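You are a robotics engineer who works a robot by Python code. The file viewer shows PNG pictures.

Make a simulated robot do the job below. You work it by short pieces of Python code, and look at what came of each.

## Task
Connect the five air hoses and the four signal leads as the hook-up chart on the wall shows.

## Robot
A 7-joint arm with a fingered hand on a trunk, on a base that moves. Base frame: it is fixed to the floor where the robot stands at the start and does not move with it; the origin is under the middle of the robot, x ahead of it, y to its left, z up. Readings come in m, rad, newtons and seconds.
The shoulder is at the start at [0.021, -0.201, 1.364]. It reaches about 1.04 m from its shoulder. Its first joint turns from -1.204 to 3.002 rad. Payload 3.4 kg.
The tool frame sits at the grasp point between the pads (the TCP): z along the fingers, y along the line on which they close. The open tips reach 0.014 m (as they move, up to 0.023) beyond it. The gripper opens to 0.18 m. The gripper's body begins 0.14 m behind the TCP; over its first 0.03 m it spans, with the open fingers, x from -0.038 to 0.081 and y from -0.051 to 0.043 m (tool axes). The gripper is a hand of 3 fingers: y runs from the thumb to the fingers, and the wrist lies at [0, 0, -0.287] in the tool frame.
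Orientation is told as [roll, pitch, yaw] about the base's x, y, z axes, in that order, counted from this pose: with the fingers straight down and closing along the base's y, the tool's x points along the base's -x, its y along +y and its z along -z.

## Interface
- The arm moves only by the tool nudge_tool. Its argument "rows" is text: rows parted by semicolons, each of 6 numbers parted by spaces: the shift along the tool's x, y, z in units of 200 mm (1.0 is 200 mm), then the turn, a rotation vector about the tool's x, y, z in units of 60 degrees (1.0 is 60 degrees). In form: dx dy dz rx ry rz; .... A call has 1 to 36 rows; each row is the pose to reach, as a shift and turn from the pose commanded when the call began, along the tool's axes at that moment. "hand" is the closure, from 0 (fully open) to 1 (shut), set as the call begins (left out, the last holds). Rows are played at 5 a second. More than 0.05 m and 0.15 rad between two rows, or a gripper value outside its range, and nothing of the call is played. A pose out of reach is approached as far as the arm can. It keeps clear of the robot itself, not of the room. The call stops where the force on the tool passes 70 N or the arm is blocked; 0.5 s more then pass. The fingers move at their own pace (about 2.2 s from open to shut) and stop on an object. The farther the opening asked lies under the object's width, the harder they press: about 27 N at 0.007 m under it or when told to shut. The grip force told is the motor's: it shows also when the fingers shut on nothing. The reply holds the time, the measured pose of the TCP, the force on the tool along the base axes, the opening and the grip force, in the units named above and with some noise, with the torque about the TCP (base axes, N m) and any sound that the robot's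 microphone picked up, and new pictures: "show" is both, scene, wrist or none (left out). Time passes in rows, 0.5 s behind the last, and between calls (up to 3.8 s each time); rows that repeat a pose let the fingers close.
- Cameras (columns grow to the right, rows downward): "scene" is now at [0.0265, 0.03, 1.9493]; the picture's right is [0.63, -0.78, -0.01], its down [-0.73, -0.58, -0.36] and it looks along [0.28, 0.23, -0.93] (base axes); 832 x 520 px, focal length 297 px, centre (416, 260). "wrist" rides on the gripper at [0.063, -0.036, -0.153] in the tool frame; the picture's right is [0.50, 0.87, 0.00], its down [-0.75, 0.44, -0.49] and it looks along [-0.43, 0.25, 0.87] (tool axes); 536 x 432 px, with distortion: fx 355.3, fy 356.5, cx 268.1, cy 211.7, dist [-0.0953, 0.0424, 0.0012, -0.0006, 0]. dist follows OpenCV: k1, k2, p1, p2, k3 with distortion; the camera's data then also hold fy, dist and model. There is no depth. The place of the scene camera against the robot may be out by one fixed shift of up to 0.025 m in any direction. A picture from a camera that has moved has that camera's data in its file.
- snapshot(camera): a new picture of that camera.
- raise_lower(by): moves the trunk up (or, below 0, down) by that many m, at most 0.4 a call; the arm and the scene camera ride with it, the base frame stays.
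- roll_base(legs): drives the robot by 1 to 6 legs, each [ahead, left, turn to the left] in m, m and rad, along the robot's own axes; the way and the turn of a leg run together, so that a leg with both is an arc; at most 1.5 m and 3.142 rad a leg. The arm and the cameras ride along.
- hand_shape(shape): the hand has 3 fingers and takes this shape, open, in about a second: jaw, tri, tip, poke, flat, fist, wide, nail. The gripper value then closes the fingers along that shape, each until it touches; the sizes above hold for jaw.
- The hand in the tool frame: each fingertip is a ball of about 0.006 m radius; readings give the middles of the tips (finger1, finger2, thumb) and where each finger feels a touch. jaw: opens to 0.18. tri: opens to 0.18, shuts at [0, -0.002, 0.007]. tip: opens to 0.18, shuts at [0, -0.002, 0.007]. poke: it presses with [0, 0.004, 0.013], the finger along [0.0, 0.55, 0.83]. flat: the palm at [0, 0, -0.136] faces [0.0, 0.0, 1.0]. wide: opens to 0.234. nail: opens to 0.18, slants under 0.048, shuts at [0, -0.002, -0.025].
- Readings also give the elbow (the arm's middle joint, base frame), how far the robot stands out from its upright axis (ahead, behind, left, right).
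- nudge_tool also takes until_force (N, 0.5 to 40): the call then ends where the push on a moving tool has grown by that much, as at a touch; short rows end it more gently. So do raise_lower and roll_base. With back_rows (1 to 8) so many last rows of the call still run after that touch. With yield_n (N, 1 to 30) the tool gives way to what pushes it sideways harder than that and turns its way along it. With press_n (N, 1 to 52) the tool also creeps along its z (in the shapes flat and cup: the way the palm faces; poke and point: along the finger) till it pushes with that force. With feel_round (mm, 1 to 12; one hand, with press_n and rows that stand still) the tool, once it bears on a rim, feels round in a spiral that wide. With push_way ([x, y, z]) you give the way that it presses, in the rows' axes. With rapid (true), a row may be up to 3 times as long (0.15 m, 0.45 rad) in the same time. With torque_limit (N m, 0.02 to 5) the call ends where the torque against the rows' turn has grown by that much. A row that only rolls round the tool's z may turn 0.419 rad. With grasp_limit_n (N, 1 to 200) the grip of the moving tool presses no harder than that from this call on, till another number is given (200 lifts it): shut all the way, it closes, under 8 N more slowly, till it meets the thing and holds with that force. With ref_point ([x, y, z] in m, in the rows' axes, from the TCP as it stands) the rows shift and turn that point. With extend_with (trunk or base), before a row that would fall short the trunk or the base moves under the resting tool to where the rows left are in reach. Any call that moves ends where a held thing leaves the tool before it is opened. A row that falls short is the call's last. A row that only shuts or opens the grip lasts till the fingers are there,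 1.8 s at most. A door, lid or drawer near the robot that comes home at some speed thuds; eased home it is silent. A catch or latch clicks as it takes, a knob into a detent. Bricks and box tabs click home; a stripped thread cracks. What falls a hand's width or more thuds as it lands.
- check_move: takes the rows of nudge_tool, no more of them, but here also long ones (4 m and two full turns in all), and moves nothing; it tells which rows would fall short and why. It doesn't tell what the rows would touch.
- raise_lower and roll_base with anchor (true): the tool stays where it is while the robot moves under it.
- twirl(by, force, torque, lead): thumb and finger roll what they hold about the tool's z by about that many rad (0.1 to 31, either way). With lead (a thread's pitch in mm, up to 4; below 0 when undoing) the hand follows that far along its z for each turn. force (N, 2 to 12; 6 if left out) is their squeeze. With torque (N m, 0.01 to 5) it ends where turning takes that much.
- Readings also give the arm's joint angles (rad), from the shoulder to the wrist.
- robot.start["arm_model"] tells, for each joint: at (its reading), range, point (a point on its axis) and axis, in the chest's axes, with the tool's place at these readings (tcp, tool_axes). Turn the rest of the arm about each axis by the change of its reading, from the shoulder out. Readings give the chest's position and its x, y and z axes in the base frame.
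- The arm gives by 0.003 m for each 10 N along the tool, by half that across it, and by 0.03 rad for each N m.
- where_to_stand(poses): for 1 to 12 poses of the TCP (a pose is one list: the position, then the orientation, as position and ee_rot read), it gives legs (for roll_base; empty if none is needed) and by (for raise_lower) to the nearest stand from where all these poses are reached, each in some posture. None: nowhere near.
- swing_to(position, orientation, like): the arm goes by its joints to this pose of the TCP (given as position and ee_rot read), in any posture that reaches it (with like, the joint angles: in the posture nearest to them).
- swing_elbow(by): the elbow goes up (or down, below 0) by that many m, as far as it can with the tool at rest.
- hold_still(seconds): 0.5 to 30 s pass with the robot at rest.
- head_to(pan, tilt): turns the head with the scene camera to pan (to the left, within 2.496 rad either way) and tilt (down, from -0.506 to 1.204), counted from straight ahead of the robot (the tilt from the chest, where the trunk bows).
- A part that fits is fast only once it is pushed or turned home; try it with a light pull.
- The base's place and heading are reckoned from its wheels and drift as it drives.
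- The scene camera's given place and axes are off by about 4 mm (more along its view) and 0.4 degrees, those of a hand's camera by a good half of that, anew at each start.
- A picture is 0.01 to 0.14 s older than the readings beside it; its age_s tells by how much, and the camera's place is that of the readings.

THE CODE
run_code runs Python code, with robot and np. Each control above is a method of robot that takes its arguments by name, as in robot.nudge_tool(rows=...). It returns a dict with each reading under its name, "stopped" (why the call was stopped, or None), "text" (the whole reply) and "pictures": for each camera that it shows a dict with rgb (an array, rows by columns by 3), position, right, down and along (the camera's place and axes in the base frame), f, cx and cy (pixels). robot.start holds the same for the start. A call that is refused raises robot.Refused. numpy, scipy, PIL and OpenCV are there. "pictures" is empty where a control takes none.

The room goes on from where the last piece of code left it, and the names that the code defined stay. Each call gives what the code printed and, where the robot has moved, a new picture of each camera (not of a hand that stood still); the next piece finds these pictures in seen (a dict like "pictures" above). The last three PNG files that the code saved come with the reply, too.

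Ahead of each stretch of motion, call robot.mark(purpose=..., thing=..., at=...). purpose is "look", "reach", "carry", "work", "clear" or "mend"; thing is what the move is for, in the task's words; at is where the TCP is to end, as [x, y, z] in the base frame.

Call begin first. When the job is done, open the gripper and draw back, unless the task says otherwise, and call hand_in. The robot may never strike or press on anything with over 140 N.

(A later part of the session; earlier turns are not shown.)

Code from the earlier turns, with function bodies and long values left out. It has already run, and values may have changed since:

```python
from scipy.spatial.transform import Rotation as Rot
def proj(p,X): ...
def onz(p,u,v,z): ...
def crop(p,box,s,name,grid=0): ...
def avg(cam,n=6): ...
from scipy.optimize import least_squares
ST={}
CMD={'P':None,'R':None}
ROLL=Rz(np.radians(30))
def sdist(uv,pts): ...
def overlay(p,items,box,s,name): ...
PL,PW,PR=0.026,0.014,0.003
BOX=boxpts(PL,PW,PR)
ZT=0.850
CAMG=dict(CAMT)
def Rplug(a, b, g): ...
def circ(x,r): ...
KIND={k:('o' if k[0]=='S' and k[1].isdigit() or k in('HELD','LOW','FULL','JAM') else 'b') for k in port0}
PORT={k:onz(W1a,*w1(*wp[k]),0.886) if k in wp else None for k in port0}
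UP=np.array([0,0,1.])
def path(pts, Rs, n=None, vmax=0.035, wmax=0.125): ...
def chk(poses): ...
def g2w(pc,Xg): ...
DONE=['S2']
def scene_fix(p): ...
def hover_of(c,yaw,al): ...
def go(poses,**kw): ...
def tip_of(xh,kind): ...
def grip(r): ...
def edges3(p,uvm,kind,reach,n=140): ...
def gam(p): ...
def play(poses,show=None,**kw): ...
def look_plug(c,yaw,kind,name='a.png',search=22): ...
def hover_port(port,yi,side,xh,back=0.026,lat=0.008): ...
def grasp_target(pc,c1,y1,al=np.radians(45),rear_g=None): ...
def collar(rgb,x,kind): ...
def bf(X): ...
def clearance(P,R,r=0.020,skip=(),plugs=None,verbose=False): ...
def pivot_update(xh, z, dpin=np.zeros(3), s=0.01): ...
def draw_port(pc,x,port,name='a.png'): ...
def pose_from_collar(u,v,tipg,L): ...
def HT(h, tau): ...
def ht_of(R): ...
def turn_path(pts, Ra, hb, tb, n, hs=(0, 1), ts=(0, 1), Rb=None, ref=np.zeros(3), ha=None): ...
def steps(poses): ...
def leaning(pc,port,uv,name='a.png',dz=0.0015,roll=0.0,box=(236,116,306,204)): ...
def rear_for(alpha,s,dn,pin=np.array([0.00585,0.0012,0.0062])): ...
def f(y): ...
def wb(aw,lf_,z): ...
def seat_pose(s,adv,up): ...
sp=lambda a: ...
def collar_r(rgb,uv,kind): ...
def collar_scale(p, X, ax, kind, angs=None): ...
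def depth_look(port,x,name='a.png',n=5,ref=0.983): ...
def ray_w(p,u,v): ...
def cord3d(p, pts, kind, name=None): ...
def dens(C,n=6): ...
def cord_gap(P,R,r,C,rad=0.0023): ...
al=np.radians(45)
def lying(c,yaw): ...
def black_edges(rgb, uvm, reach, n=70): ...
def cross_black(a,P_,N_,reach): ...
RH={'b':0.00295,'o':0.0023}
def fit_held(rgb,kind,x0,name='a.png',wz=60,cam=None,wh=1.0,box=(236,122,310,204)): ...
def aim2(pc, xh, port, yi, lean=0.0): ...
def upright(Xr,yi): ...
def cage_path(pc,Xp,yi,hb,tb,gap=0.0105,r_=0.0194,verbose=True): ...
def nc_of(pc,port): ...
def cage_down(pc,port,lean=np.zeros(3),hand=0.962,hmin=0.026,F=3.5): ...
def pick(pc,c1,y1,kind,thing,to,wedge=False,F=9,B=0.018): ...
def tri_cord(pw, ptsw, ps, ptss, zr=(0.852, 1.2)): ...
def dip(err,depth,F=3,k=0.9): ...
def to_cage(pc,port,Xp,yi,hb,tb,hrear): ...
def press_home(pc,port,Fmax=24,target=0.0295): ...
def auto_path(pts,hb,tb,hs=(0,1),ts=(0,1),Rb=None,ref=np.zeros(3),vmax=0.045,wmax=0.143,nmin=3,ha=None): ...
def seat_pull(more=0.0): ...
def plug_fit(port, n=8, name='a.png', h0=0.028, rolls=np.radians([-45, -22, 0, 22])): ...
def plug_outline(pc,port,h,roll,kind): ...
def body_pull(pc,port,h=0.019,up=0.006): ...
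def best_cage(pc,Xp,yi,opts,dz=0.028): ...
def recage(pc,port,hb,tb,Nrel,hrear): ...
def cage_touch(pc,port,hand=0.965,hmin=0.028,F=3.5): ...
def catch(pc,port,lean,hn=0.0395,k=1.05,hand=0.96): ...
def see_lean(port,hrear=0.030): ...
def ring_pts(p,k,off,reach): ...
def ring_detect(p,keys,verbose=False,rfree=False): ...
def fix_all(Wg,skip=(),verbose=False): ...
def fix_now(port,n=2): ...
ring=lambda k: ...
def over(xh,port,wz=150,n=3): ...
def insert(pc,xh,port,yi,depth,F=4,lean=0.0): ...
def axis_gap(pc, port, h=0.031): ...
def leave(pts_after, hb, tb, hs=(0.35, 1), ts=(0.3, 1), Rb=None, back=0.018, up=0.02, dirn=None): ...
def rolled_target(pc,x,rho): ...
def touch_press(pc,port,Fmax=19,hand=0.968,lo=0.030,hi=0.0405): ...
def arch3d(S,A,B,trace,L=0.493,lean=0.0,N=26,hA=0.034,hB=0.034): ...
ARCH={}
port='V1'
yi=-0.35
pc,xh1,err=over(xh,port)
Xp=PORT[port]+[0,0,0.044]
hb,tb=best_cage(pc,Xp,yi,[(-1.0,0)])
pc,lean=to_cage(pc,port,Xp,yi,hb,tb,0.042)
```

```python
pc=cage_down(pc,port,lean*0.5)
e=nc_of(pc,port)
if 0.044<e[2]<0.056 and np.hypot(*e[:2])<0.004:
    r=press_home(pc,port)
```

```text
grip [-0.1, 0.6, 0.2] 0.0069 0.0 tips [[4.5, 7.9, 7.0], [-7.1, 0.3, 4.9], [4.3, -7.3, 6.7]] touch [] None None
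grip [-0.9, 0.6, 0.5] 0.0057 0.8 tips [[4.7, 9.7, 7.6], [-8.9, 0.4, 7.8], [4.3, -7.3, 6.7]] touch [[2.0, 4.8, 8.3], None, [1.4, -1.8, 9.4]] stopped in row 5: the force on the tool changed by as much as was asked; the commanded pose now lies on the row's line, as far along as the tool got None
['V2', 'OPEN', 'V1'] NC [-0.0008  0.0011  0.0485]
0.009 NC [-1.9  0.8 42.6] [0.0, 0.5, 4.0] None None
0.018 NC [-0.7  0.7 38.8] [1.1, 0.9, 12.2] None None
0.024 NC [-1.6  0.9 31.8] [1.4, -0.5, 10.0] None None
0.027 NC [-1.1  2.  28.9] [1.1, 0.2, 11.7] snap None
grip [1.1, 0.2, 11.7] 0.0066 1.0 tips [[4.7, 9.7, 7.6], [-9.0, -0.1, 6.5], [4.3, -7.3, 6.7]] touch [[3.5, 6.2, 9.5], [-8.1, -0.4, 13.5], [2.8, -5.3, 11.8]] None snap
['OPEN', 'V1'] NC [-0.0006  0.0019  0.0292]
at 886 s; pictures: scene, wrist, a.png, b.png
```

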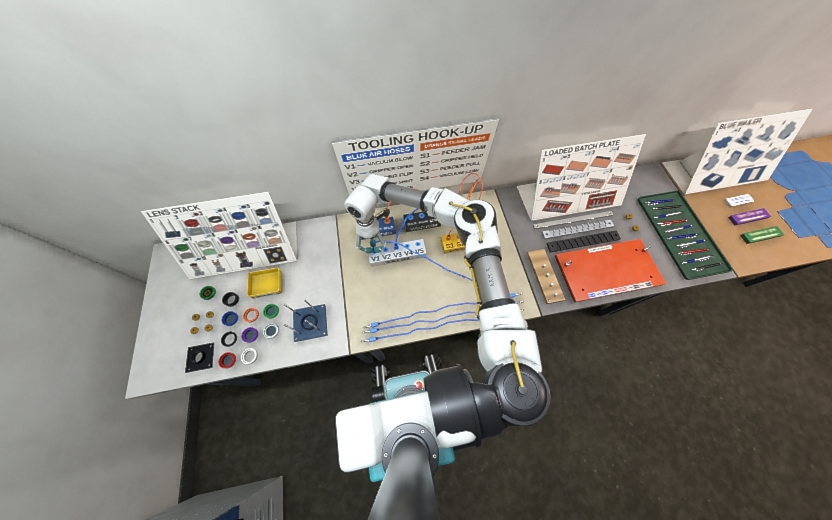

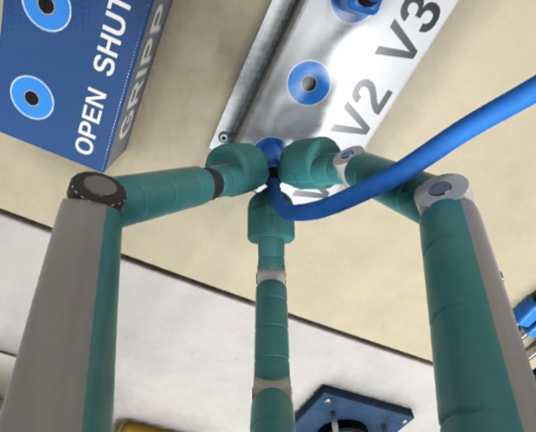

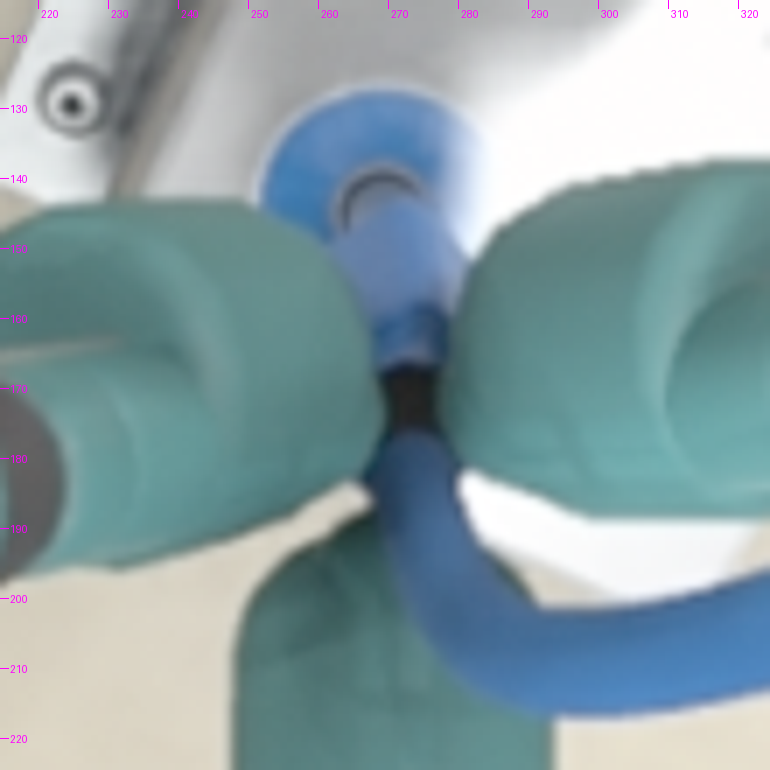

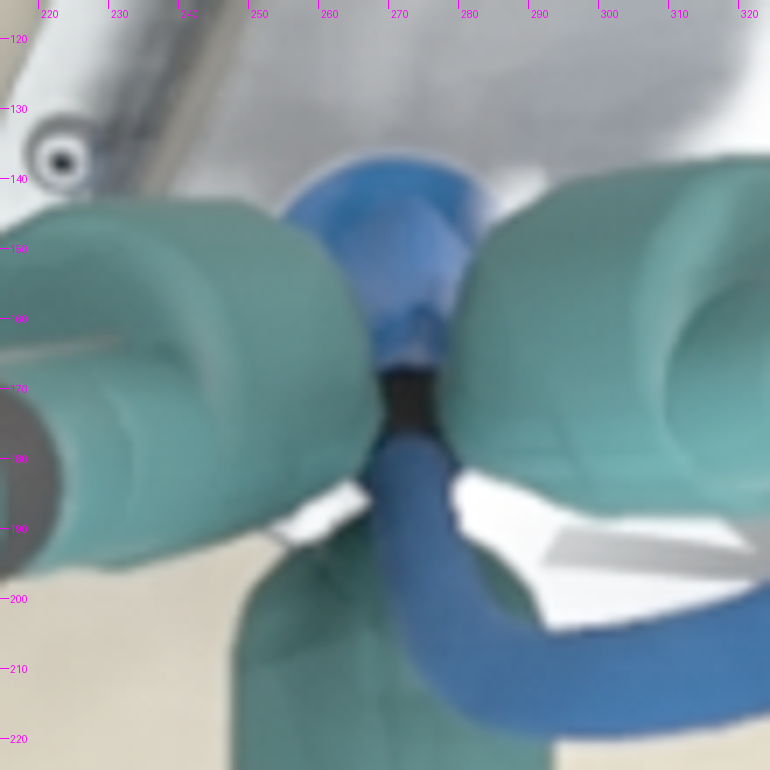

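```python
DONE.append('V1')
Sa,_=avg('scene',4)
crop(Sa,(400,220,560,340),6,'a.png',10)
```

```text
at 886 s; pictures: a.png
```

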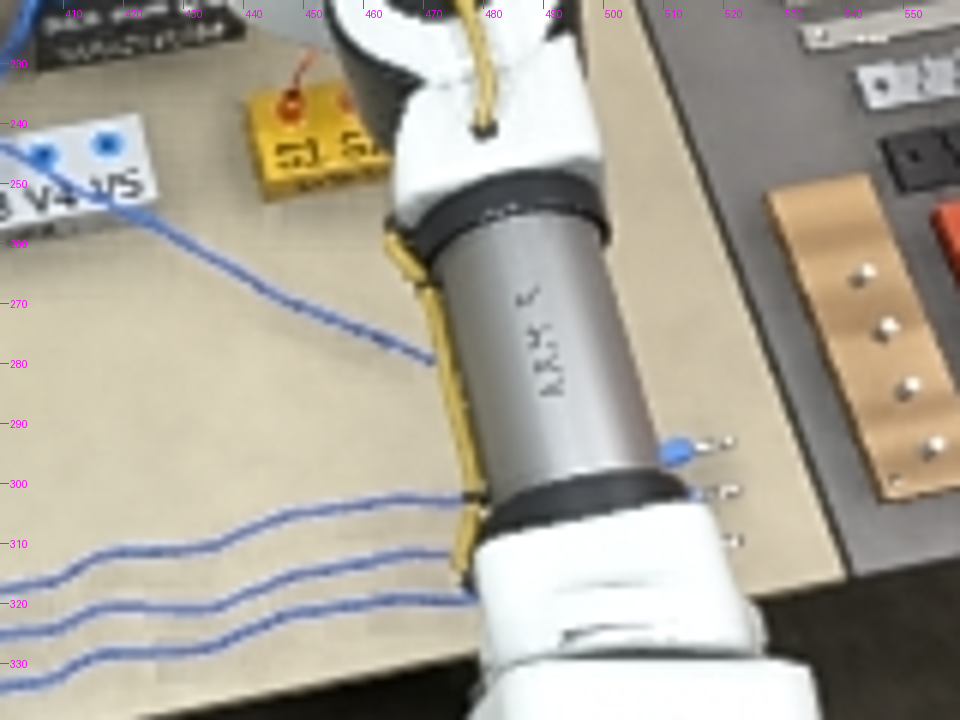

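```python
Sf=scene_fix(Sa);print(Sf.get('n'),Sf.get('fix'))
A=onz(Sf,450,271,ZT+0.004);B_=onz(Sf,472,279.5,ZT+0.005);c=onz(Sf,480.5,282,ZT+0.007);print(A,B_,c,onz(Sf,512,294.5,ZT+0.007))
yaw=np.arctan2(*(B_-A)[1::-1])+0.05;print(yaw)
Pe,Re,Pk=hover_of(c,yaw,al);Pe=Pe+0.012*UP;hb,tb=ht_of(Re);print(Pe,hb,tb)
def leave_plan(pts_after,hb,tb,hs=(0.35,1),ts=(0.3,1),Rb=None,back=0.018,up=0.02,dirn=None,**kw):
    R_=CMD['R'];P0=np.r_[CMD['P'][:2],ST['P'][2]+0.002];h0,t0=ht_of(R_);a=h0+np.pi if dirn is None else dirn;u=np.array([np.cos(a),np.sin(a),0])
    Pc=CMD['P'];CMD['P']=P0
    try: ps=auto_path([P0,P0+back*u+up*UP]+[np.array(p,float) for p in pts_after],hb,tb,hs=hs,ts=ts,Rb=Rb,ha=h0,**kw)
    finally: CMD['P']=Pc
    return [(P0,R_)]+ps
P0=CMD['P']
poses=leave_plan([P0+[-0.05,0.055,0.085],[0.53,0.36,1.06],[0.50,0.15,1.03],Pe+[0,0.03,0.04],Pe],hb,tb,hs=(0.2,0.95),ts=(0.4,1),Rb=Re)
print(len(poses),chk(poses[:36]))
for P,R in poses: print(P.round(3),np.round(ht_of(R),2))
```

```text
5 [-0.0049 -0.0018 -0.0001 -0.0012  0.0017 -0.0014]
[0.5908 0.1192 0.854 ] [0.548  0.0369 0.855 ] [0.5344 0.0056 0.857 ] [ 0.4747 -0.1076  0.857 ]
-2.000273029449253
[0.5426 0.0214 0.9164] 1.1413196241405403 -0.7853981633974484
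30 every row is in reach
[0.685 0.416 0.931] [-1.  0.]
[0.682 0.422 0.938] [-1.  0.]
[0.677 0.429 0.947] [-1.  0.]
[0.671 0.438 0.959] [-1.  0.]
[0.663 0.449 0.971] [-1.  0.]
[0.653 0.46  0.986] [-1.  0.]
[0.641 0.469 1.   ] [-0.99  0.  ]
[0.627 0.472 1.014] [-0.95  0.  ]
[0.61  0.466 1.027] [-0.88  0.  ]
[0.592 0.453 1.038] [-0.81  0.  ]
[0.573 0.431 1.047] [-0.72  0.  ]
[0.554 0.404 1.054] [-0.62  0.  ]
[0.537 0.373 1.059] [-0.51 -0.01]
[0.521 0.341 1.061] [-0.4  -0.03]
[0.508 0.309 1.062] [-0.27 -0.06]
[0.499 0.278 1.061] [-0.15 -0.1 ]
[0.493 0.248 1.058] [-0.02 -0.15]
[0.49  0.219 1.053] [ 0.11 -0.2 ]
[0.491 0.192 1.046] [ 0.24 -0.26]
[0.495 0.166 1.037] [ 0.37 -0.32]
[0.503 0.142 1.026] [ 0.49 -0.37]
[0.513 0.12  1.014] [ 0.61 -0.43]
[0.522 0.1   1.001] [ 0.72 -0.49]
[0.531 0.083 0.988] [ 0.83 -0.55]
[0.538 0.067 0.974] [ 0.92 -0.6 ]
[0.542 0.054 0.96 ] [ 1.   -0.65]
[0.544 0.043 0.946] [ 1.07 -0.7 ]
[0.544 0.034 0.934] [ 1.12 -0.74]
[0.543 0.027 0.924] [ 1.14 -0.76]
[0.543 0.021 0.916] [ 1.14 -0.79]
at 886 s; pictures: scene, wrist
```

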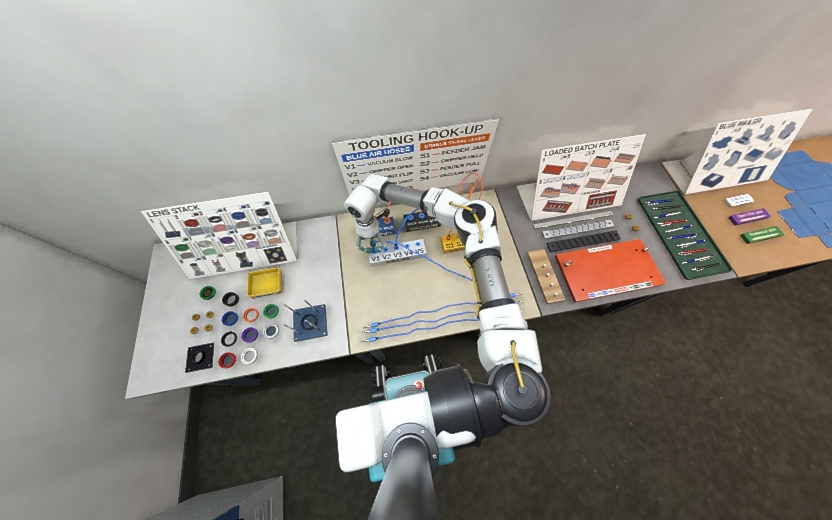

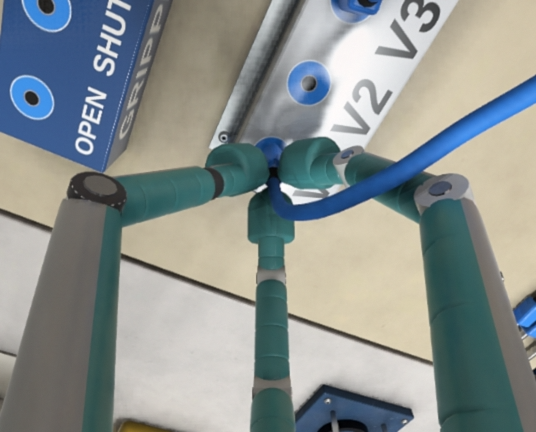

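```python
robot.mark(purpose='clear',thing='plug in V1',at=poses[6][0].tolist())
play(poses[:1])
robot.mark(purpose='reach',thing='other plug of the V1 hose',at=Pk.tolist())
r=go(poses,hand=0.86,grasp_limit_n=9);grip(r)
pc,c1,y1=look_plug(c,yaw,'b',search=40)
```

```text
grip [-0.2, 0.4, -0.1] 0.0256 0.0 tips [[9.7, 15.8, 7.0], [-19.5, -1.2, 6.3], [9.3, -16.7, 7.1]] touch [] None None
plug [0.5343 0.0053 0.8568] -1.967 res 0.17 58 ports []
at 894 s; pictures: scene, wrist, a.png
```

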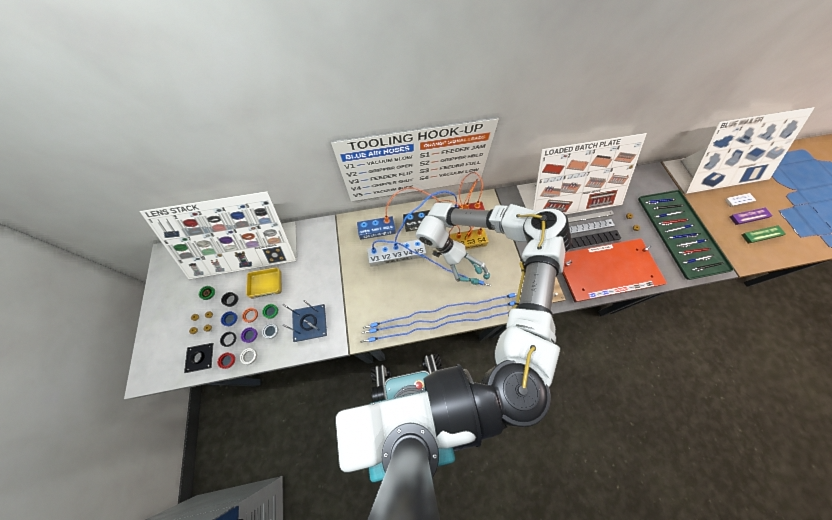

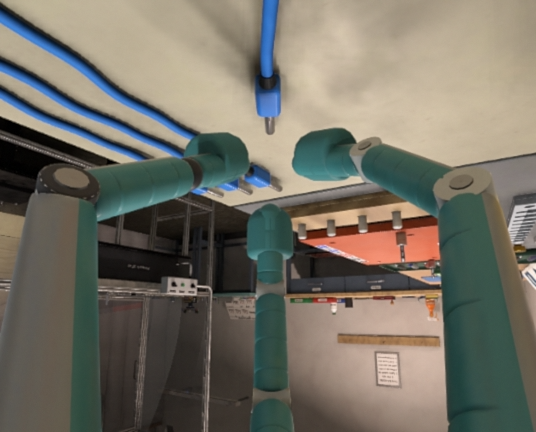

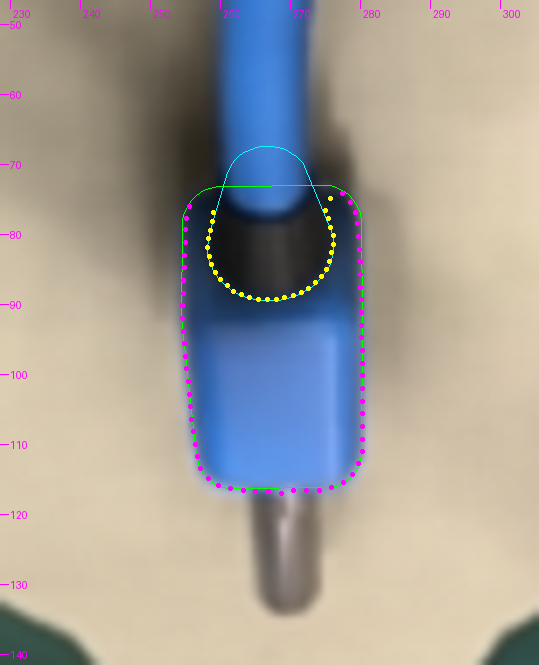

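```python
robot.mark(purpose='reach',thing='other plug of the V1 hose',at=grasp_target(pc,c1,y1)[0].tolist())
xh,d=pick(pc,c1,y1,'b','V1 hose','BLOW',F=12)
```

```text
stop stopped in row 6:  of 6 off [-0.0011  0.0012  0.    ] [None, None, [0.004, -0.02, 0.0139]]
before shut: rear [0.0144 0.001  0.0035] [45.3 -0.2 -0.4] 0.16 123 30
shift [-0.0006 -0.0008 -0.    ]
grip [-1.4, 0.1, 5.4] 0.0144 11.7 tips [[3.5, 13.5, 6.5], [-8.3, 0.2, 4.3], [4.9, -8.6, 5.7]] touch [[4.4, 9.1, 7.7], [-7.2, 0.7, 11.0], [5.8, -4.8, 5.3]] None None
margin 5.9
grip [-0.4, -0.2, -1.1] 0.0133 8.5 tips [[7.6, 10.7, 7.1], [-5.2, 1.3, 3.8], [5.2, -10.5, 6.9]] touch [[7.9, 7.2, 6.9], [-2.3, -0.0, 8.5], [5.9, -5.4, 7.2]] None None
held [0.012  0.0015 0.0013] [38.8  1.8 -1.8] [-0.023   0.0033  0.045 ] [np.float64(0.2629361121963143), 27, 28]
margin 6.2
rear [ 0.0124  0.0015 -0.0003] [37.5  2.1 -2. ] tip [-0.0217  0.0035  0.0441] res [0.53, 0.16, 0.12] 25 32 9
at 900 s; pictures: scene, wrist, b.png, a.png
```

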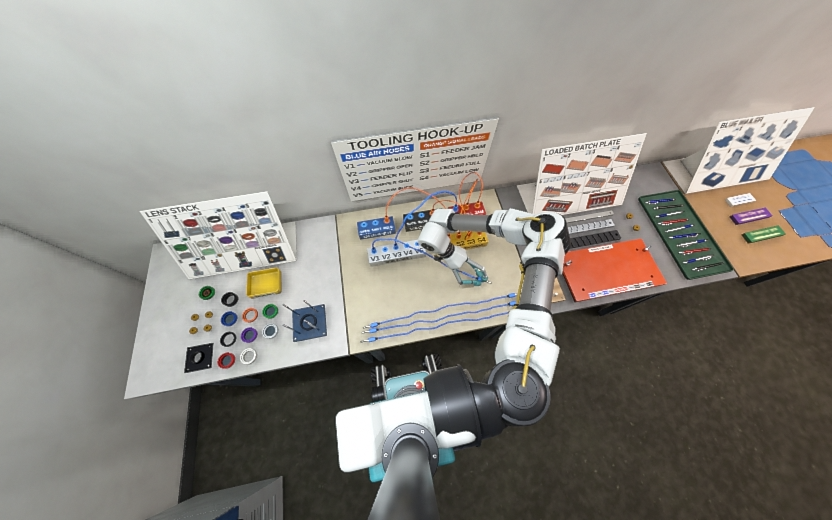

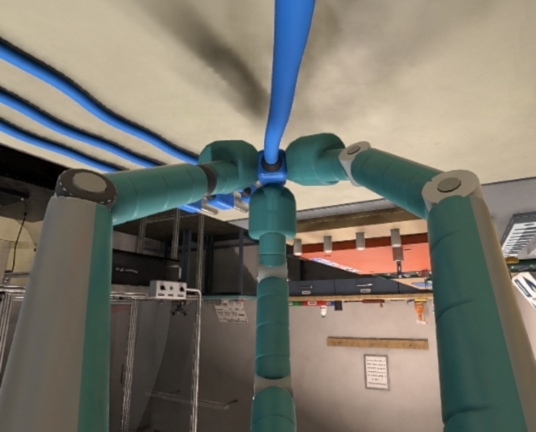

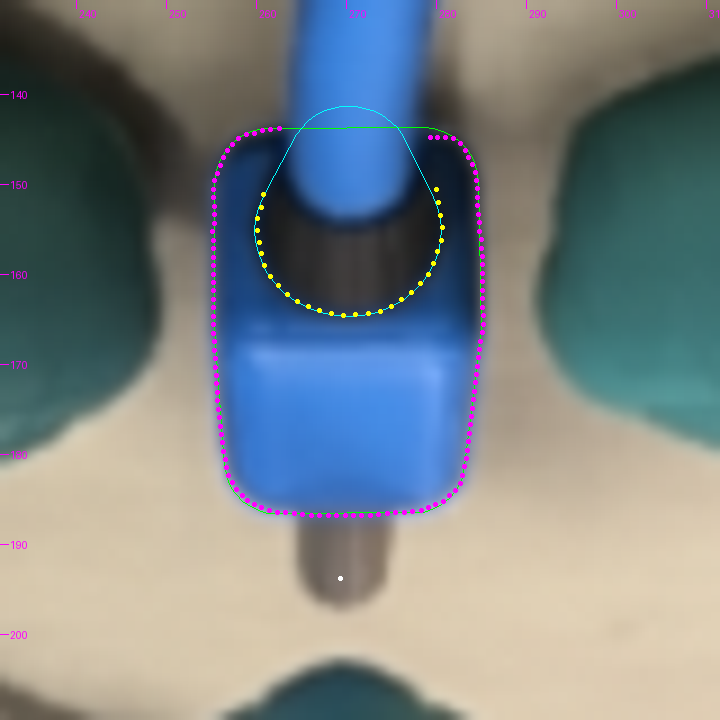

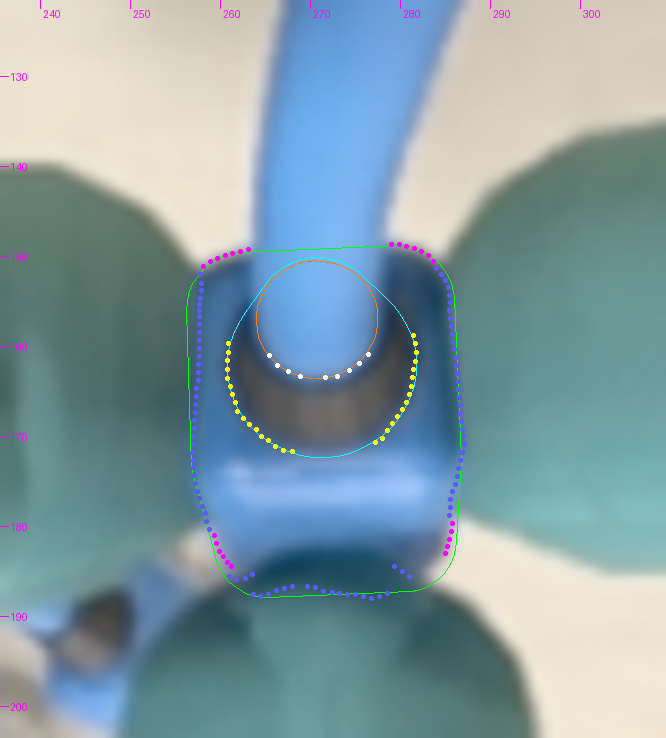

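```python
def gaps(poses,r=0.011,xh=None,kind='b'):
    out=[]
    for P,R in poses:
        row=[]
        for k,C in ARCH.items():
            n,g=cord_gap(P,R,r,np.array(C))
            if xh is not None:
                G=R@ROLL.T;a=P+G@xh[:3];b=P+G@tip_of(xh,kind);L=np.linspace(a,b,6)
                g2=np.linalg.norm(L[:,None]-dens(np.array(C))[None],axis=2).min()-0.007
                if g2<g: n,g='plug',g2
            row.append('%s %s %d'%(k,n,g*1000))
        c_=clearance(P,R,r);q=bf(P)*1000
        out.append('(%d,%d,%d) h%.2f t%d | '%(q[0],q[1],q[2]-891.7,ht_of(R)[0],np.degrees(ht_of(R)[1]))+' | '.join(row)+' | %d %s'%(c_[0]*1000,c_[1]))
    print('\n'.join(out))
port='BLOW'
for yi in (-0.7,-0.85,-1.0,-1.15):
    Ph,Rh,Pin=hover_port(port,yi,1,xh,back=0.016,lat=0)
    print(yi,chk([(Ph,Rh),(Pin+0.015*UP,Rh)]));gaps([(Ph,Rh),(Pin+0.015*UP,Rh)],xh=xh)
```

```text
-0.7 every row is in reach
(-18,70,64) h-0.70 t37 | V3 palm -16 | S2 th prox 19 | 43 f2 thimble / block
(-5,56,33) h-0.70 t37 | V3 palm -27 | S2 camera 13 | 12 f2 thimble / block
-0.85 every row is in reach
(-15,73,64) h-0.85 t37 | V3 palm -3 | S2 th prox 10 | 43 f2 thimble / block
(-3,56,33) h-0.85 t37 | V3 palm -12 | S2 camera 10 | 12 f2 thimble / block
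-1.0 every row is in reach
(-11,75,64) h-1.00 t37 | V3 f1 prox 8 | S2 th prox 1 | 43 f2 thimble / block
(-2,57,33) h-1.00 t37 | V3 palm 3 | S2 camera 7 | 12 f2 thimble / block
-1.15 every row is in reach
(-7,76,64) h-1.15 t37 | V3 f1 prox 20 | S2 th prox -8 | 43 f2 thimble / block
(-1,57,33) h-1.15 t37 | V3 palm 19 | S2 palm -2 | 12 f2 thimble / block
at 900 s; pictures: scene, wrist
```

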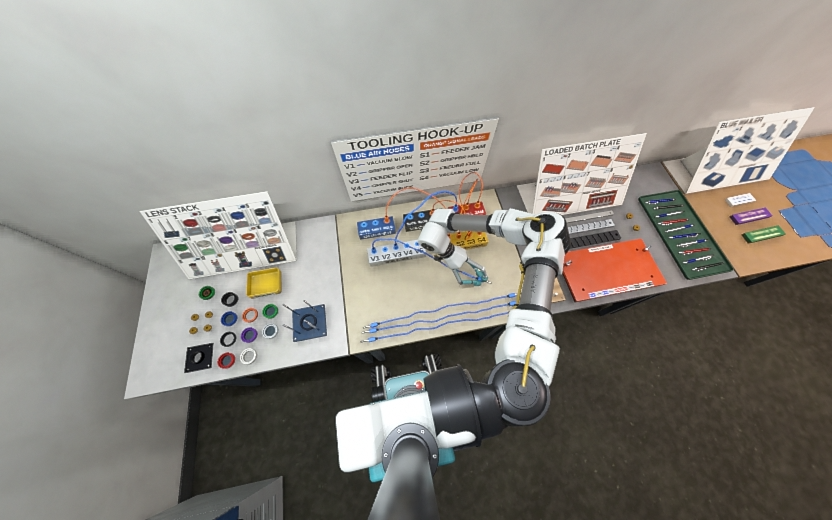

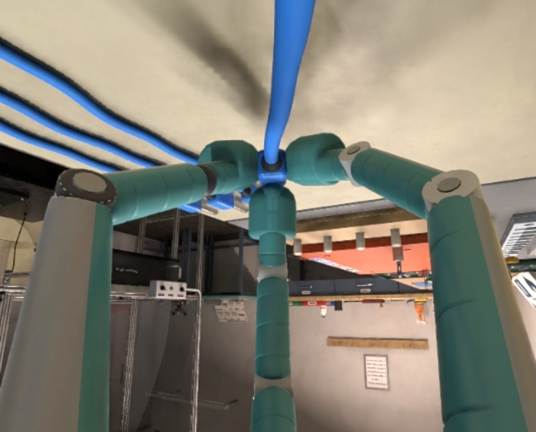

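```python
yi=-1.0
Ph,Rh,Pin=hover_port(port,yi,1,xh,back=0.016,lat=0);hb,tb=ht_of(Rh);P0=CMD['P'].copy();print(bf(P0),ht_of(CMD['R']))
ZM=0.8917
W=lambda a,l,h: wb(a/1000,l/1000,ZM+h/1000)
pts=[P0,W(-290,-70,110),W(-205,65,235),W(-115,150,250),W(-60,148,190),W(-33,112,120),Ph]
poses=auto_path(pts,hb,tb,hs=(0.1,0.72),ts=(0.03,0.55),Rb=Rh)
print(len(poses),chk(poses[:36]));gaps(poses,xh=xh)
```

```text
[-0.3215 -0.1152  0.896 ] (1.1741617104796125, -0.7853981633974483)
41 every row is in reach
(-319,-113,10) h1.17 t-45 | V3 wrist 89 | S2 f1 mid 101 | 67 f1 mid / block
(-317,-110,17) h1.17 t-43 | V3 wrist 91 | S2 f1 mid 100 | 70 f1 mid / block
(-315,-107,26) h1.17 t-41 | V3 wrist 97 | S2 f1 mid 100 | 76 f1 mid / block
(-312,-103,36) h1.17 t-38 | V3 wrist 107 | S2 f1 mid 100 | 84 f1 mid / block
(-309,-99,47) h1.14 t-35 | V3 wrist 116 | S2 f1 mid 101 | 94 f1 mid / block
(-306,-94,59) h1.09 t-31 | V3 wrist 128 | S2 f1 mid 102 | 105 f1 mid / block
(-302,-88,72) h1.03 t-27 | V3 camera 128 | S2 f1 mid 106 | 115 f1 thimble / block
(-298,-82,86) h0.96 t-23 | V3 camera 126 | S2 f1 mid 111 | 122 f1 thimble / block
(-293,-75,99) h0.88 t-18 | V3 camera 130 | S2 f1 mid 118 | 130 f1 thimble / block
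(-288,-67,114) h0.80 t-13 | V3 camera 138 | S2 f1 mid 127 | 137 f1 thimble / block
(-283,-58,128) h0.70 t-8 | V3 camera 150 | S2 f1 mid 138 | 145 f1 thimble / block
(-277,-48,142) h0.60 t-3 | V3 camera 165 | S2 f1 thimble 144 | 154 f1 thimble / block
(-270,-36,156) h0.50 t1 | V3 camera 180 | S2 f1 thimble 147 | 161 f1 thimble / S1 collar
(-263,-24,169) h0.39 t6 | V3 th mid 180 | S2 f1 thimble 148 | 167 f1 thimble / S1 collar
(-255,-10,182) h0.28 t11 | V3 th thimble 170 | S2 f1 thimble 150 | 173 f1 thimble / S1 collar
(-246,3,194) h0.17 t16 | V3 th thimble 157 | S2 f1 thimble 152 | 181 f1 thimble / S1 collar
(-236,19,206) h0.06 t20 | V3 th thimble 143 | S2 plug 154 | 189 f1 thimble / S1 collar
(-225,35,218) h-0.05 t25 | V3 th thimble 130 | S2 plug 152 | 199 f1 nose / S1 collar
(-213,53,228) h-0.16 t28 | V3 th thimble 117 | S2 plug 151 | 209 f1 nose / S1 collar
(-200,71,238) h-0.27 t31 | V3 th thimble 106 | S2 plug 150 | 219 f2 thimble / V3 collar
(-185,89,247) h-0.38 t34 | V3 plug 88 | S2 plug 148 | 214 f2 thimble / V3 collar
(-170,107,253) h-0.48 t36 | V3 plug 72 | S2 plug 143 | 210 f2 thimble / V3 collar
(-154,123,257) h-0.57 t37 | V3 plug 60 | S2 plug 138 | 206 f2 thimble / V3 collar
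(-137,137,257) h-0.66 t37 | V3 plug 50 | S2 plug 130 | 202 f2 thimble / V3 collar
(-121,147,252) h-0.75 t37 | V3 plug 40 | S2 plug 119 | 188 th mid / wall
(-105,153,243) h-0.82 t37 | V3 plug 31 | S2 plug 106 | 169 th mid / wall
(-89,155,230) h-0.89 t37 | V3 plug 24 | S2 plug 90 | 151 th mid / wall
(-75,153,214) h-0.94 t37 | V3 plug 25 | S2 th thimble 73 | 135 th mid / wall
(-64,150,197) h-0.98 t37 | V3 f1 thimble 30 | S2 th thimble 55 | 122 th mid / wall
(-55,144,180) h-1.00 t37 | V3 f1 thimble 23 | S2 th thimble 40 | 112 th mid / wall
(-48,137,165) h-1.00 t37 | V3 f1 thimble 18 | S2 th thimble 30 | 105 th mid / wall
(-42,130,150) h-1.00 t37 | V3 f1 mid 14 | S2 th thimble 22 | 100 th mid / wall
(-38,122,136) h-1.00 t37 | V3 f1 mid 7 | S2 th mid 16 | 95 th mid / wall
(-34,114,124) h-1.00 t37 | V3 f1 mid 0 | S2 th mid 8 | 91 th mid / wall
(-30,107,112) h-1.00 t37 | V3 f1 mid -7 | S2 th mid 1 | 87 th mid / wall
(-26,100,101) h-1.00 t37 | V3 f1 prox -5 | S2 th mid -4 | 80 f2 thimble / block
(-22,93,92) h-1.00 t37 | V3 f1 prox 0 | S2 th mid -6 | 71 f2 thimble / block
(-19,88,83) h-1.00 t37 | V3 f1 prox 1 | S2 th prox -6 | 62 f2 thimble / block
(-16,83,75) h-1.00 t37 | V3 f1 prox 4 | S2 th prox -2 | 55 f2 thimble / block
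(-13,78,69) h-1.00 t37 | V3 f1 prox 7 | S2 th prox 0 | 48 f2 thimble / block
(-11,75,64) h-1.00 t37 | V3 f1 prox 8 | S2 th prox 1 | 43 f2 thimble / block
at 900 s; pictures: scene, wrist
```

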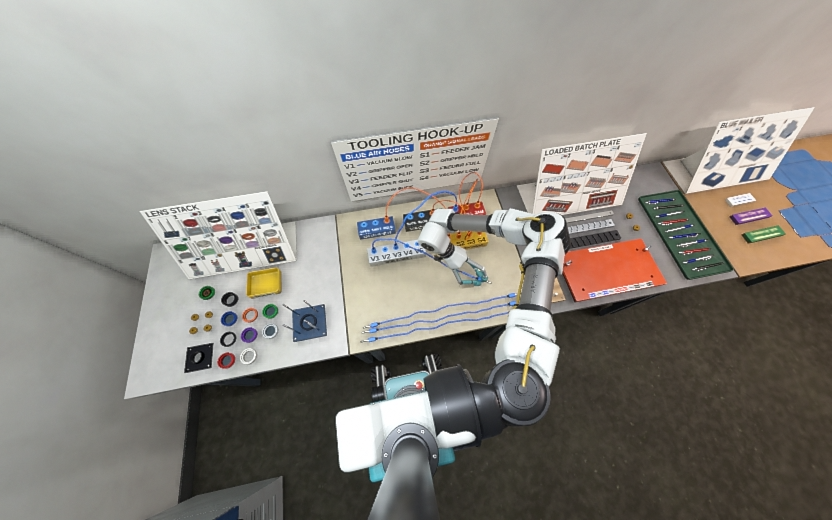

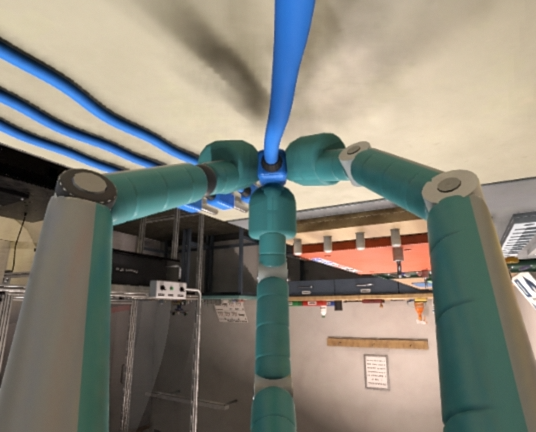

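```python
robot.mark(purpose='carry',thing='V1 hose to BLOW',at=Pin.tolist())
pts=[P0,W(-290,-70,110),W(-215,50,225),W(-135,132,252),W(-80,152,220)]
poses=auto_path(pts,hb,tb,hs=(0.1,1),ts=(0.03,0.75),Rb=Rh);print(len(poses))
r=go(poses,until_force=None) if False else go(poses);grip(r)
Wa,_=avg('wrist',3);xh1=fit_held(Wa['rgb'],'b',xh,'a.png',wz=150)
```

```text
29
grip [0.3, -0.1, 0.7] 0.0134 8.1 tips [[7.0, 12.3, 6.2], [-7.4, 0.5, 4.0], [5.4, -9.1, 6.5]] touch [[6.1, 9.0, 7.2], [-4.0, 0.2, 9.3], [5.6, -6.0, 6.2]] None None
rear [0.0122 0.0019 0.001 ] [38.4  1.8 -3.9] tip [-0.0226  0.0037  0.0448] res [0.49, 0.25, 0.19] 27 39 10
at 906 s; pictures: scene, wrist, a.png
```

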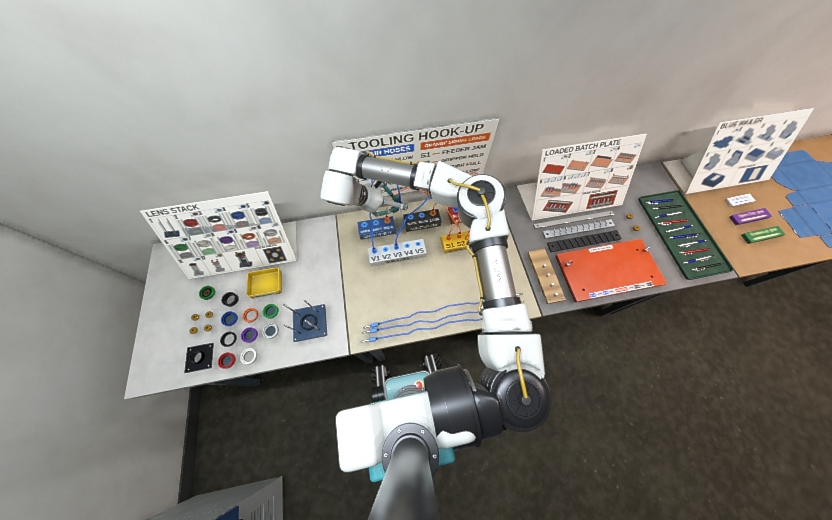

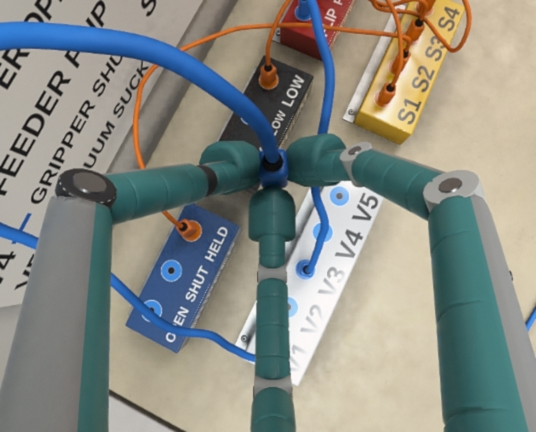

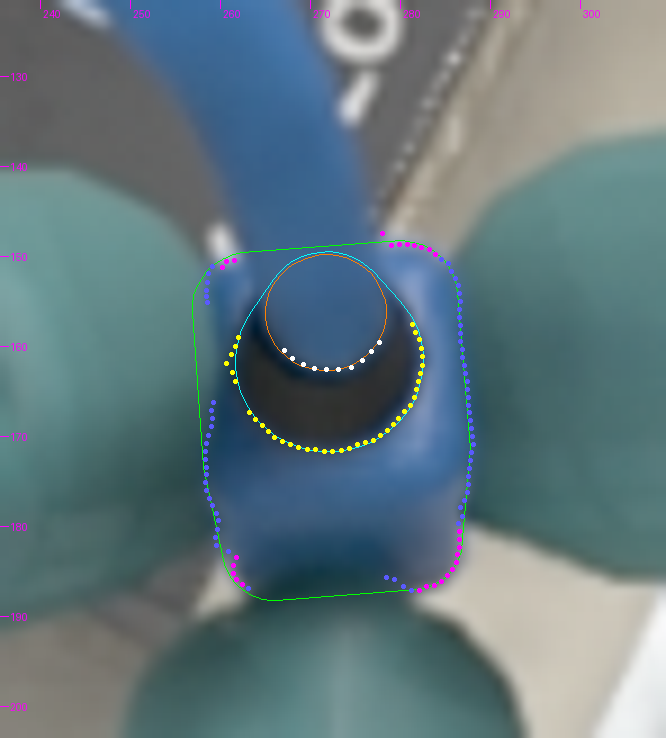

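```python
xh=xh1
Ph,Rh,Pin=hover_port(port,yi,1,xh,back=0.016,lat=0)
P0=CMD['P'].copy()
poses=auto_path([P0,W(-47,140,165),W(-27,106,110),Ph],*ht_of(Rh),Rb=Rh,vmax=0.022);print(len(poses))
r=go(poses);grip(r)
pc,xh1,err=over(xh,port)
```

```text
12
grip [-0.4, -0.7, 0.0] 0.0133 7.9 tips [[4.2, 12.5, 8.2], [-5.9, 0.8, 4.4], [5.7, -8.4, 5.7]] touch [[4.1, 9.5, 6.5], [-3.7, -0.8, 9.5], [5.6, -4.4, 5.6]] None None
rear [ 0.0207  0.0037 -0.0217] [30.3 -6.2  3.6] tip [-0.0074 -0.0024  0.0263] res [0.39, 1.11, 0.38] 24 39 10
['V4', 'SUCK', 'V5', 'S1', 'S2', 'HELD', 'BLOW', 'LOW'] tip [-0.0085  0.0184  0.0375] rear [-0.0188  0.0206  0.0925]
at 909 s; pictures: scene, wrist, a.png
```

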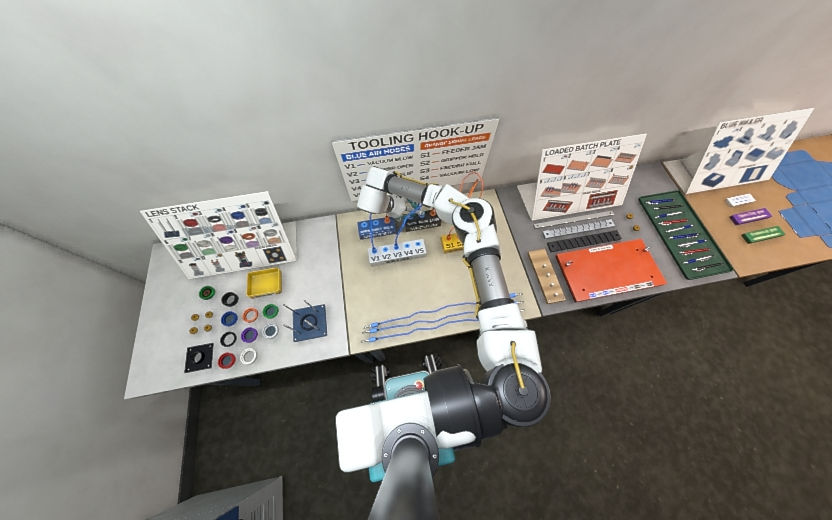

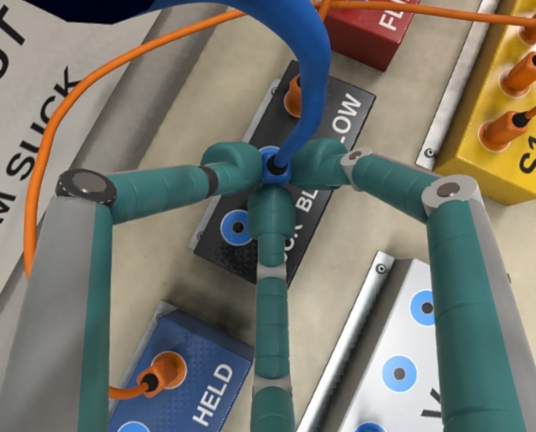

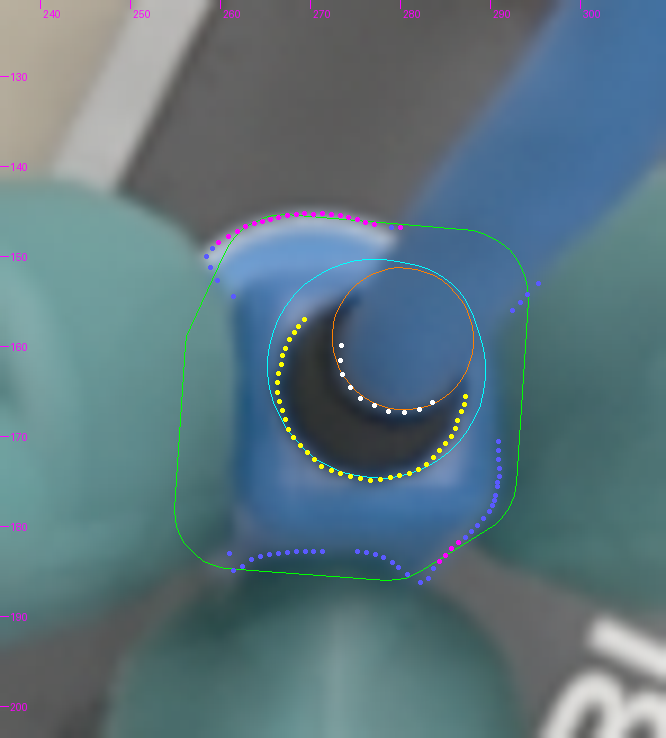

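```python
Wa,_=avg('wrist',6);crop(gam(Wa),(235,125,315,205),11,'a.png',5)
print(xh)
```

```text
[ 0.0122  0.0019  0.001   0.6711  0.0319 -0.0686  0.0048]
at 909 s; pictures: a.png
```

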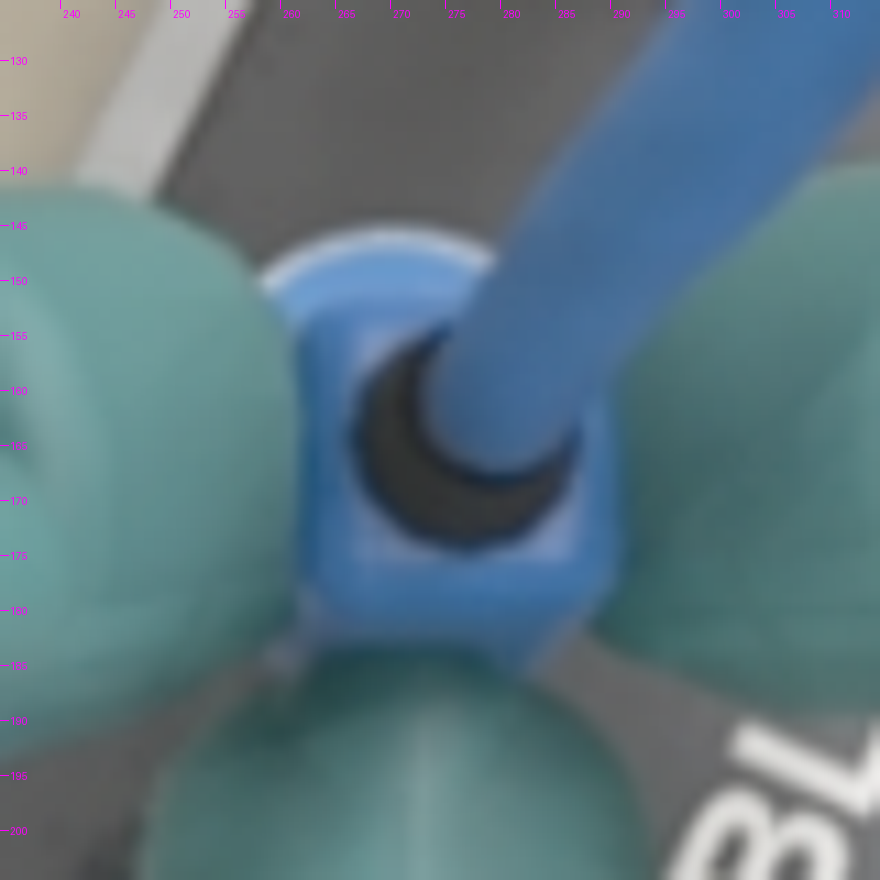

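```python
def fit_masked(rgb,kind,x0,mask,name='a.png',wz=3000,wh=1.0,box=(236,122,310,204)):
    # as fit_held, leaving out the edge points for which mask(points) is true
    p=dict(CAMG);p['rgb']=rgb;x=np.r_[x0[:6],0.00482];xp=x.copy();B=BOX+[PL/2,0,0]
    a=rgb.astype(float)[...,2 if kind=='b' else 0]
    T=lambda x,Q:proj(p,x[:3]+Q@Rplug(*x[3:6]).T)
    mb=lambda x:T(x,B);mc=lambda x:T(x,np.r_[circ(0,0.00482),circ(-0.008,0.0031)]);mh=lambda x:T(x,circ(-0.008,RH[kind]))
    for reach in (5,3.5,2.5,1.5,1.5):
        E,H=edges3(p,mb(x),kind,reach)
        E=E[~mask(E)] if len(E) else E;H=H[~mask(H)] if len(H) else H
        ch=mh(x).mean(0);rh=np.linalg.norm(mh(x)-ch,axis=1).max();up=ch-T(x,np.zeros((1,3)))[0]+[0,-2];up/=np.linalg.norm(up)
        P_,N_=black_edges(rgb,mc(x),reach);k=(P_-ch)@up<-0.25*rh;C=cross_black(a,P_[k],N_[k],reach)
        P_,N_=black_edges(rgb,mh(x),reach,30);k=N_@up<-0.55;X=cross_black(a,P_[k],-N_[k],reach)
        if len(E): E=E[sdist(mc(x),E)>1.5]
        def f(x):
            h=sdist(mb(x),H)
            return np.r_[sdist(mb(x),E) if len(E) else [],np.where(h>0,h,0.03*h),sdist(mc(x),C),wh*sdist(mh(x),X),(x[3:6]-xp[3:6])*np.array([1.5,3,3]),(x[2]-xp[2])*wz]
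        x[:6]=least_squares(f,x[:6],loss='soft_l1' if reach>3 else 'cauchy',f_scale=0.5,x_scale=[1e-3]*3+[.03]*3).x
    tip=tip_of(x,kind)
    if name: overlay(gam(p),[('hull',mb(x),(0,255,0)),('hull',mc(x),(0,255,255)),('hull',mh(x),(255,128,0)),('pts',E,(255,0,255)),('pts',H,(90,90,255)),('pts',C,(255,255,0)),('pts',X,(255,255,255))],box,9,name)
    print('rear',x[:3],np.degrees(x[3:6]).round(1),'tip',tip,'res',[round(float(np.sqrt(np.mean(sdist(m,q)**2))),2) if len(q) else None for m,q in ((mb(x),E),(mc(x),C),(mh(x),X))],len(E),len(C),len(X));return x
z=collar(Wa['rgb'],xh,'b');xp_=pivot_update(xh,z,s=0.016);print(z,xp_[:3],np.degrees(xp_[3:6]),tip_of(xp_,'b'))
xh1=fit_masked(Wa['rgb'],'b',xp_,lambda Q:Q[:,1]<156)
pc,o=fix_all(Wa,[port]);print(list(o),g2w(pc,tip_of(xh1,'b'))-PORT[port],g2w(pc,xh1[:3])-PORT[port])
```

```text
[4.9751 2.639 ] [0.0112 0.0042 0.0002] [33.9095 -6.3817 -3.9333] [-0.0199 -0.0021  0.0464]
rear [0.011  0.0041 0.0002] [34.8 -6.5 -0.9] tip [-0.0207 -0.0023  0.0459] res [0.06, 0.12, 0.26] 4 41 10
['V4', 'SUCK', 'V5', 'S1', 'S2', 'HELD', 'BLOW', 'LOW'] [-0.0072  0.0173  0.0138] [-0.0154  0.0158  0.0692]
at 909 s; pictures: a.png
```

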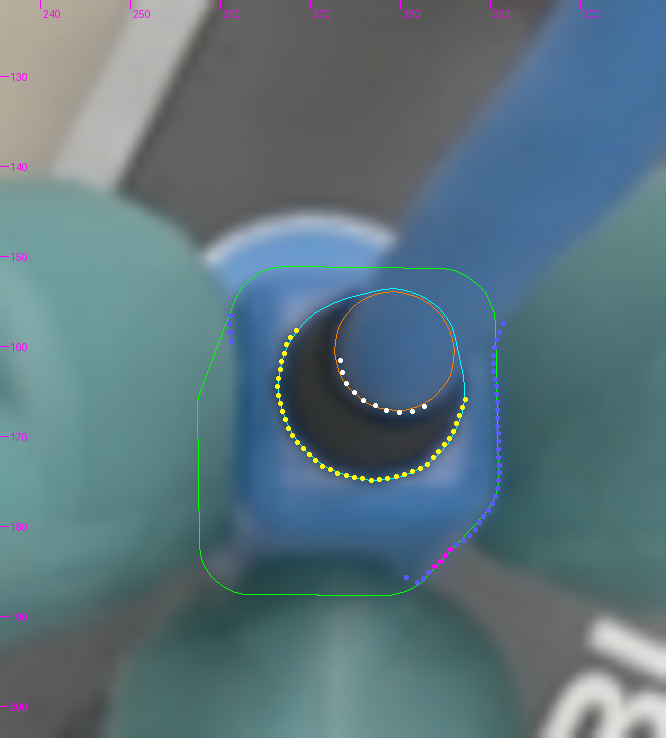

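```python
def insert2(pc,xh,port,yi,depth,F=3,lean=0.0):
    Pm,Rm=aim2(pc,xh,port,yi,lean);P0=CMD['P'].copy()
    r=go(path([P0,Pm+0.016*UP,Pm+0.005*UP],[CMD['R'],Rm],n=max(4,int(np.linalg.norm(Pm-P0)/0.009),int(Rot.from_matrix(Rm@CMD['R'].T).magnitude()/0.07)+1)));grip(r)
    Wa,_=avg('wrist',3);z=collar(Wa['rgb'],xh,KIND[port]);x=pivot_update(xh,z,s=0.016)
    pc,o=fix_all(Wa,[port]);err=g2w(pc,tip_of(x,KIND[port]))-PORT[port];print(list(o),'collar',z.round(1),'err',err);draw_port(pc,x,port,'a.png')
    if np.hypot(*err[:2])>0.005 or np.abs(z).max()>4: print('not lowered');return pc,x,None
    r=dip(err,depth,F=F);pc,o=fix_now(port,3);z=collar(pc['rgb'],x,KIND[port]);print('collar',z.round(1));draw_port(pc,x,port,'b.png')
    return pc,x,r
Pm,Rm=aim2(pc,xh1,port,yi);gaps([(Pm+0.005*UP,Rm),(Pm-0.015*UP,Rm)],xh=xh1)
pc,xh,r=insert2(pc,xh1,port,yi,0.020,F=3)
```

```text
(1,58,57) h-1.00 t35 | V3 palm 27 | S2 th prox -9 | 36 f2 thimble / block
(1,58,37) h-1.00 t35 | V3 palm 25 | S2 palm -9 | 16 f2 thimble / block
grip [-0.6, -0.3, 0.1] 0.0133 8.5 tips [[4.2, 12.5, 8.2], [-5.9, 0.8, 4.4], [5.7, -8.4, 5.7]] touch [[3.6, 9.0, 6.4], [-3.0, -0.6, 9.2], [6.1, -6.1, 6.3]] None None
['V4', 'V5', 'SUCK', 'S1', 'S2', 'S3', 'HELD', 'LOW'] collar [ 0.1 -0.4] err [0.0004 0.0005 0.004 ]
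[0.0112 0.0041 0.0003] [35.4 -6.6 -0.9] tip [0.0004 0.0005 0.004 ]
grip [-0.1, 1.0, -1.3] 0.013 11.0 tips [[4.2, 12.5, 8.2], [-4.5, -0.2, 4.4], [5.7, -8.4, 5.7]] touch [[3.8, 9.2, 6.6], [-4.3, -0.0, 10.0], [6.1, -4.7, 5.4]] stopped in row 9: the force on the tool changed by as much as was asked; the commanded pose now lies on the row's line, as far along as the tool got None
depth 0.0173 lat [-0.0004 -0.0004]
collar [ 0.  -1.4]
[0.0112 0.0041 0.0003] [35.4 -6.6 -0.9] tip [ 0.0009 -0.0001 -0.0139]
at 913 s; pictures: scene, wrist, a.png, b.png
```

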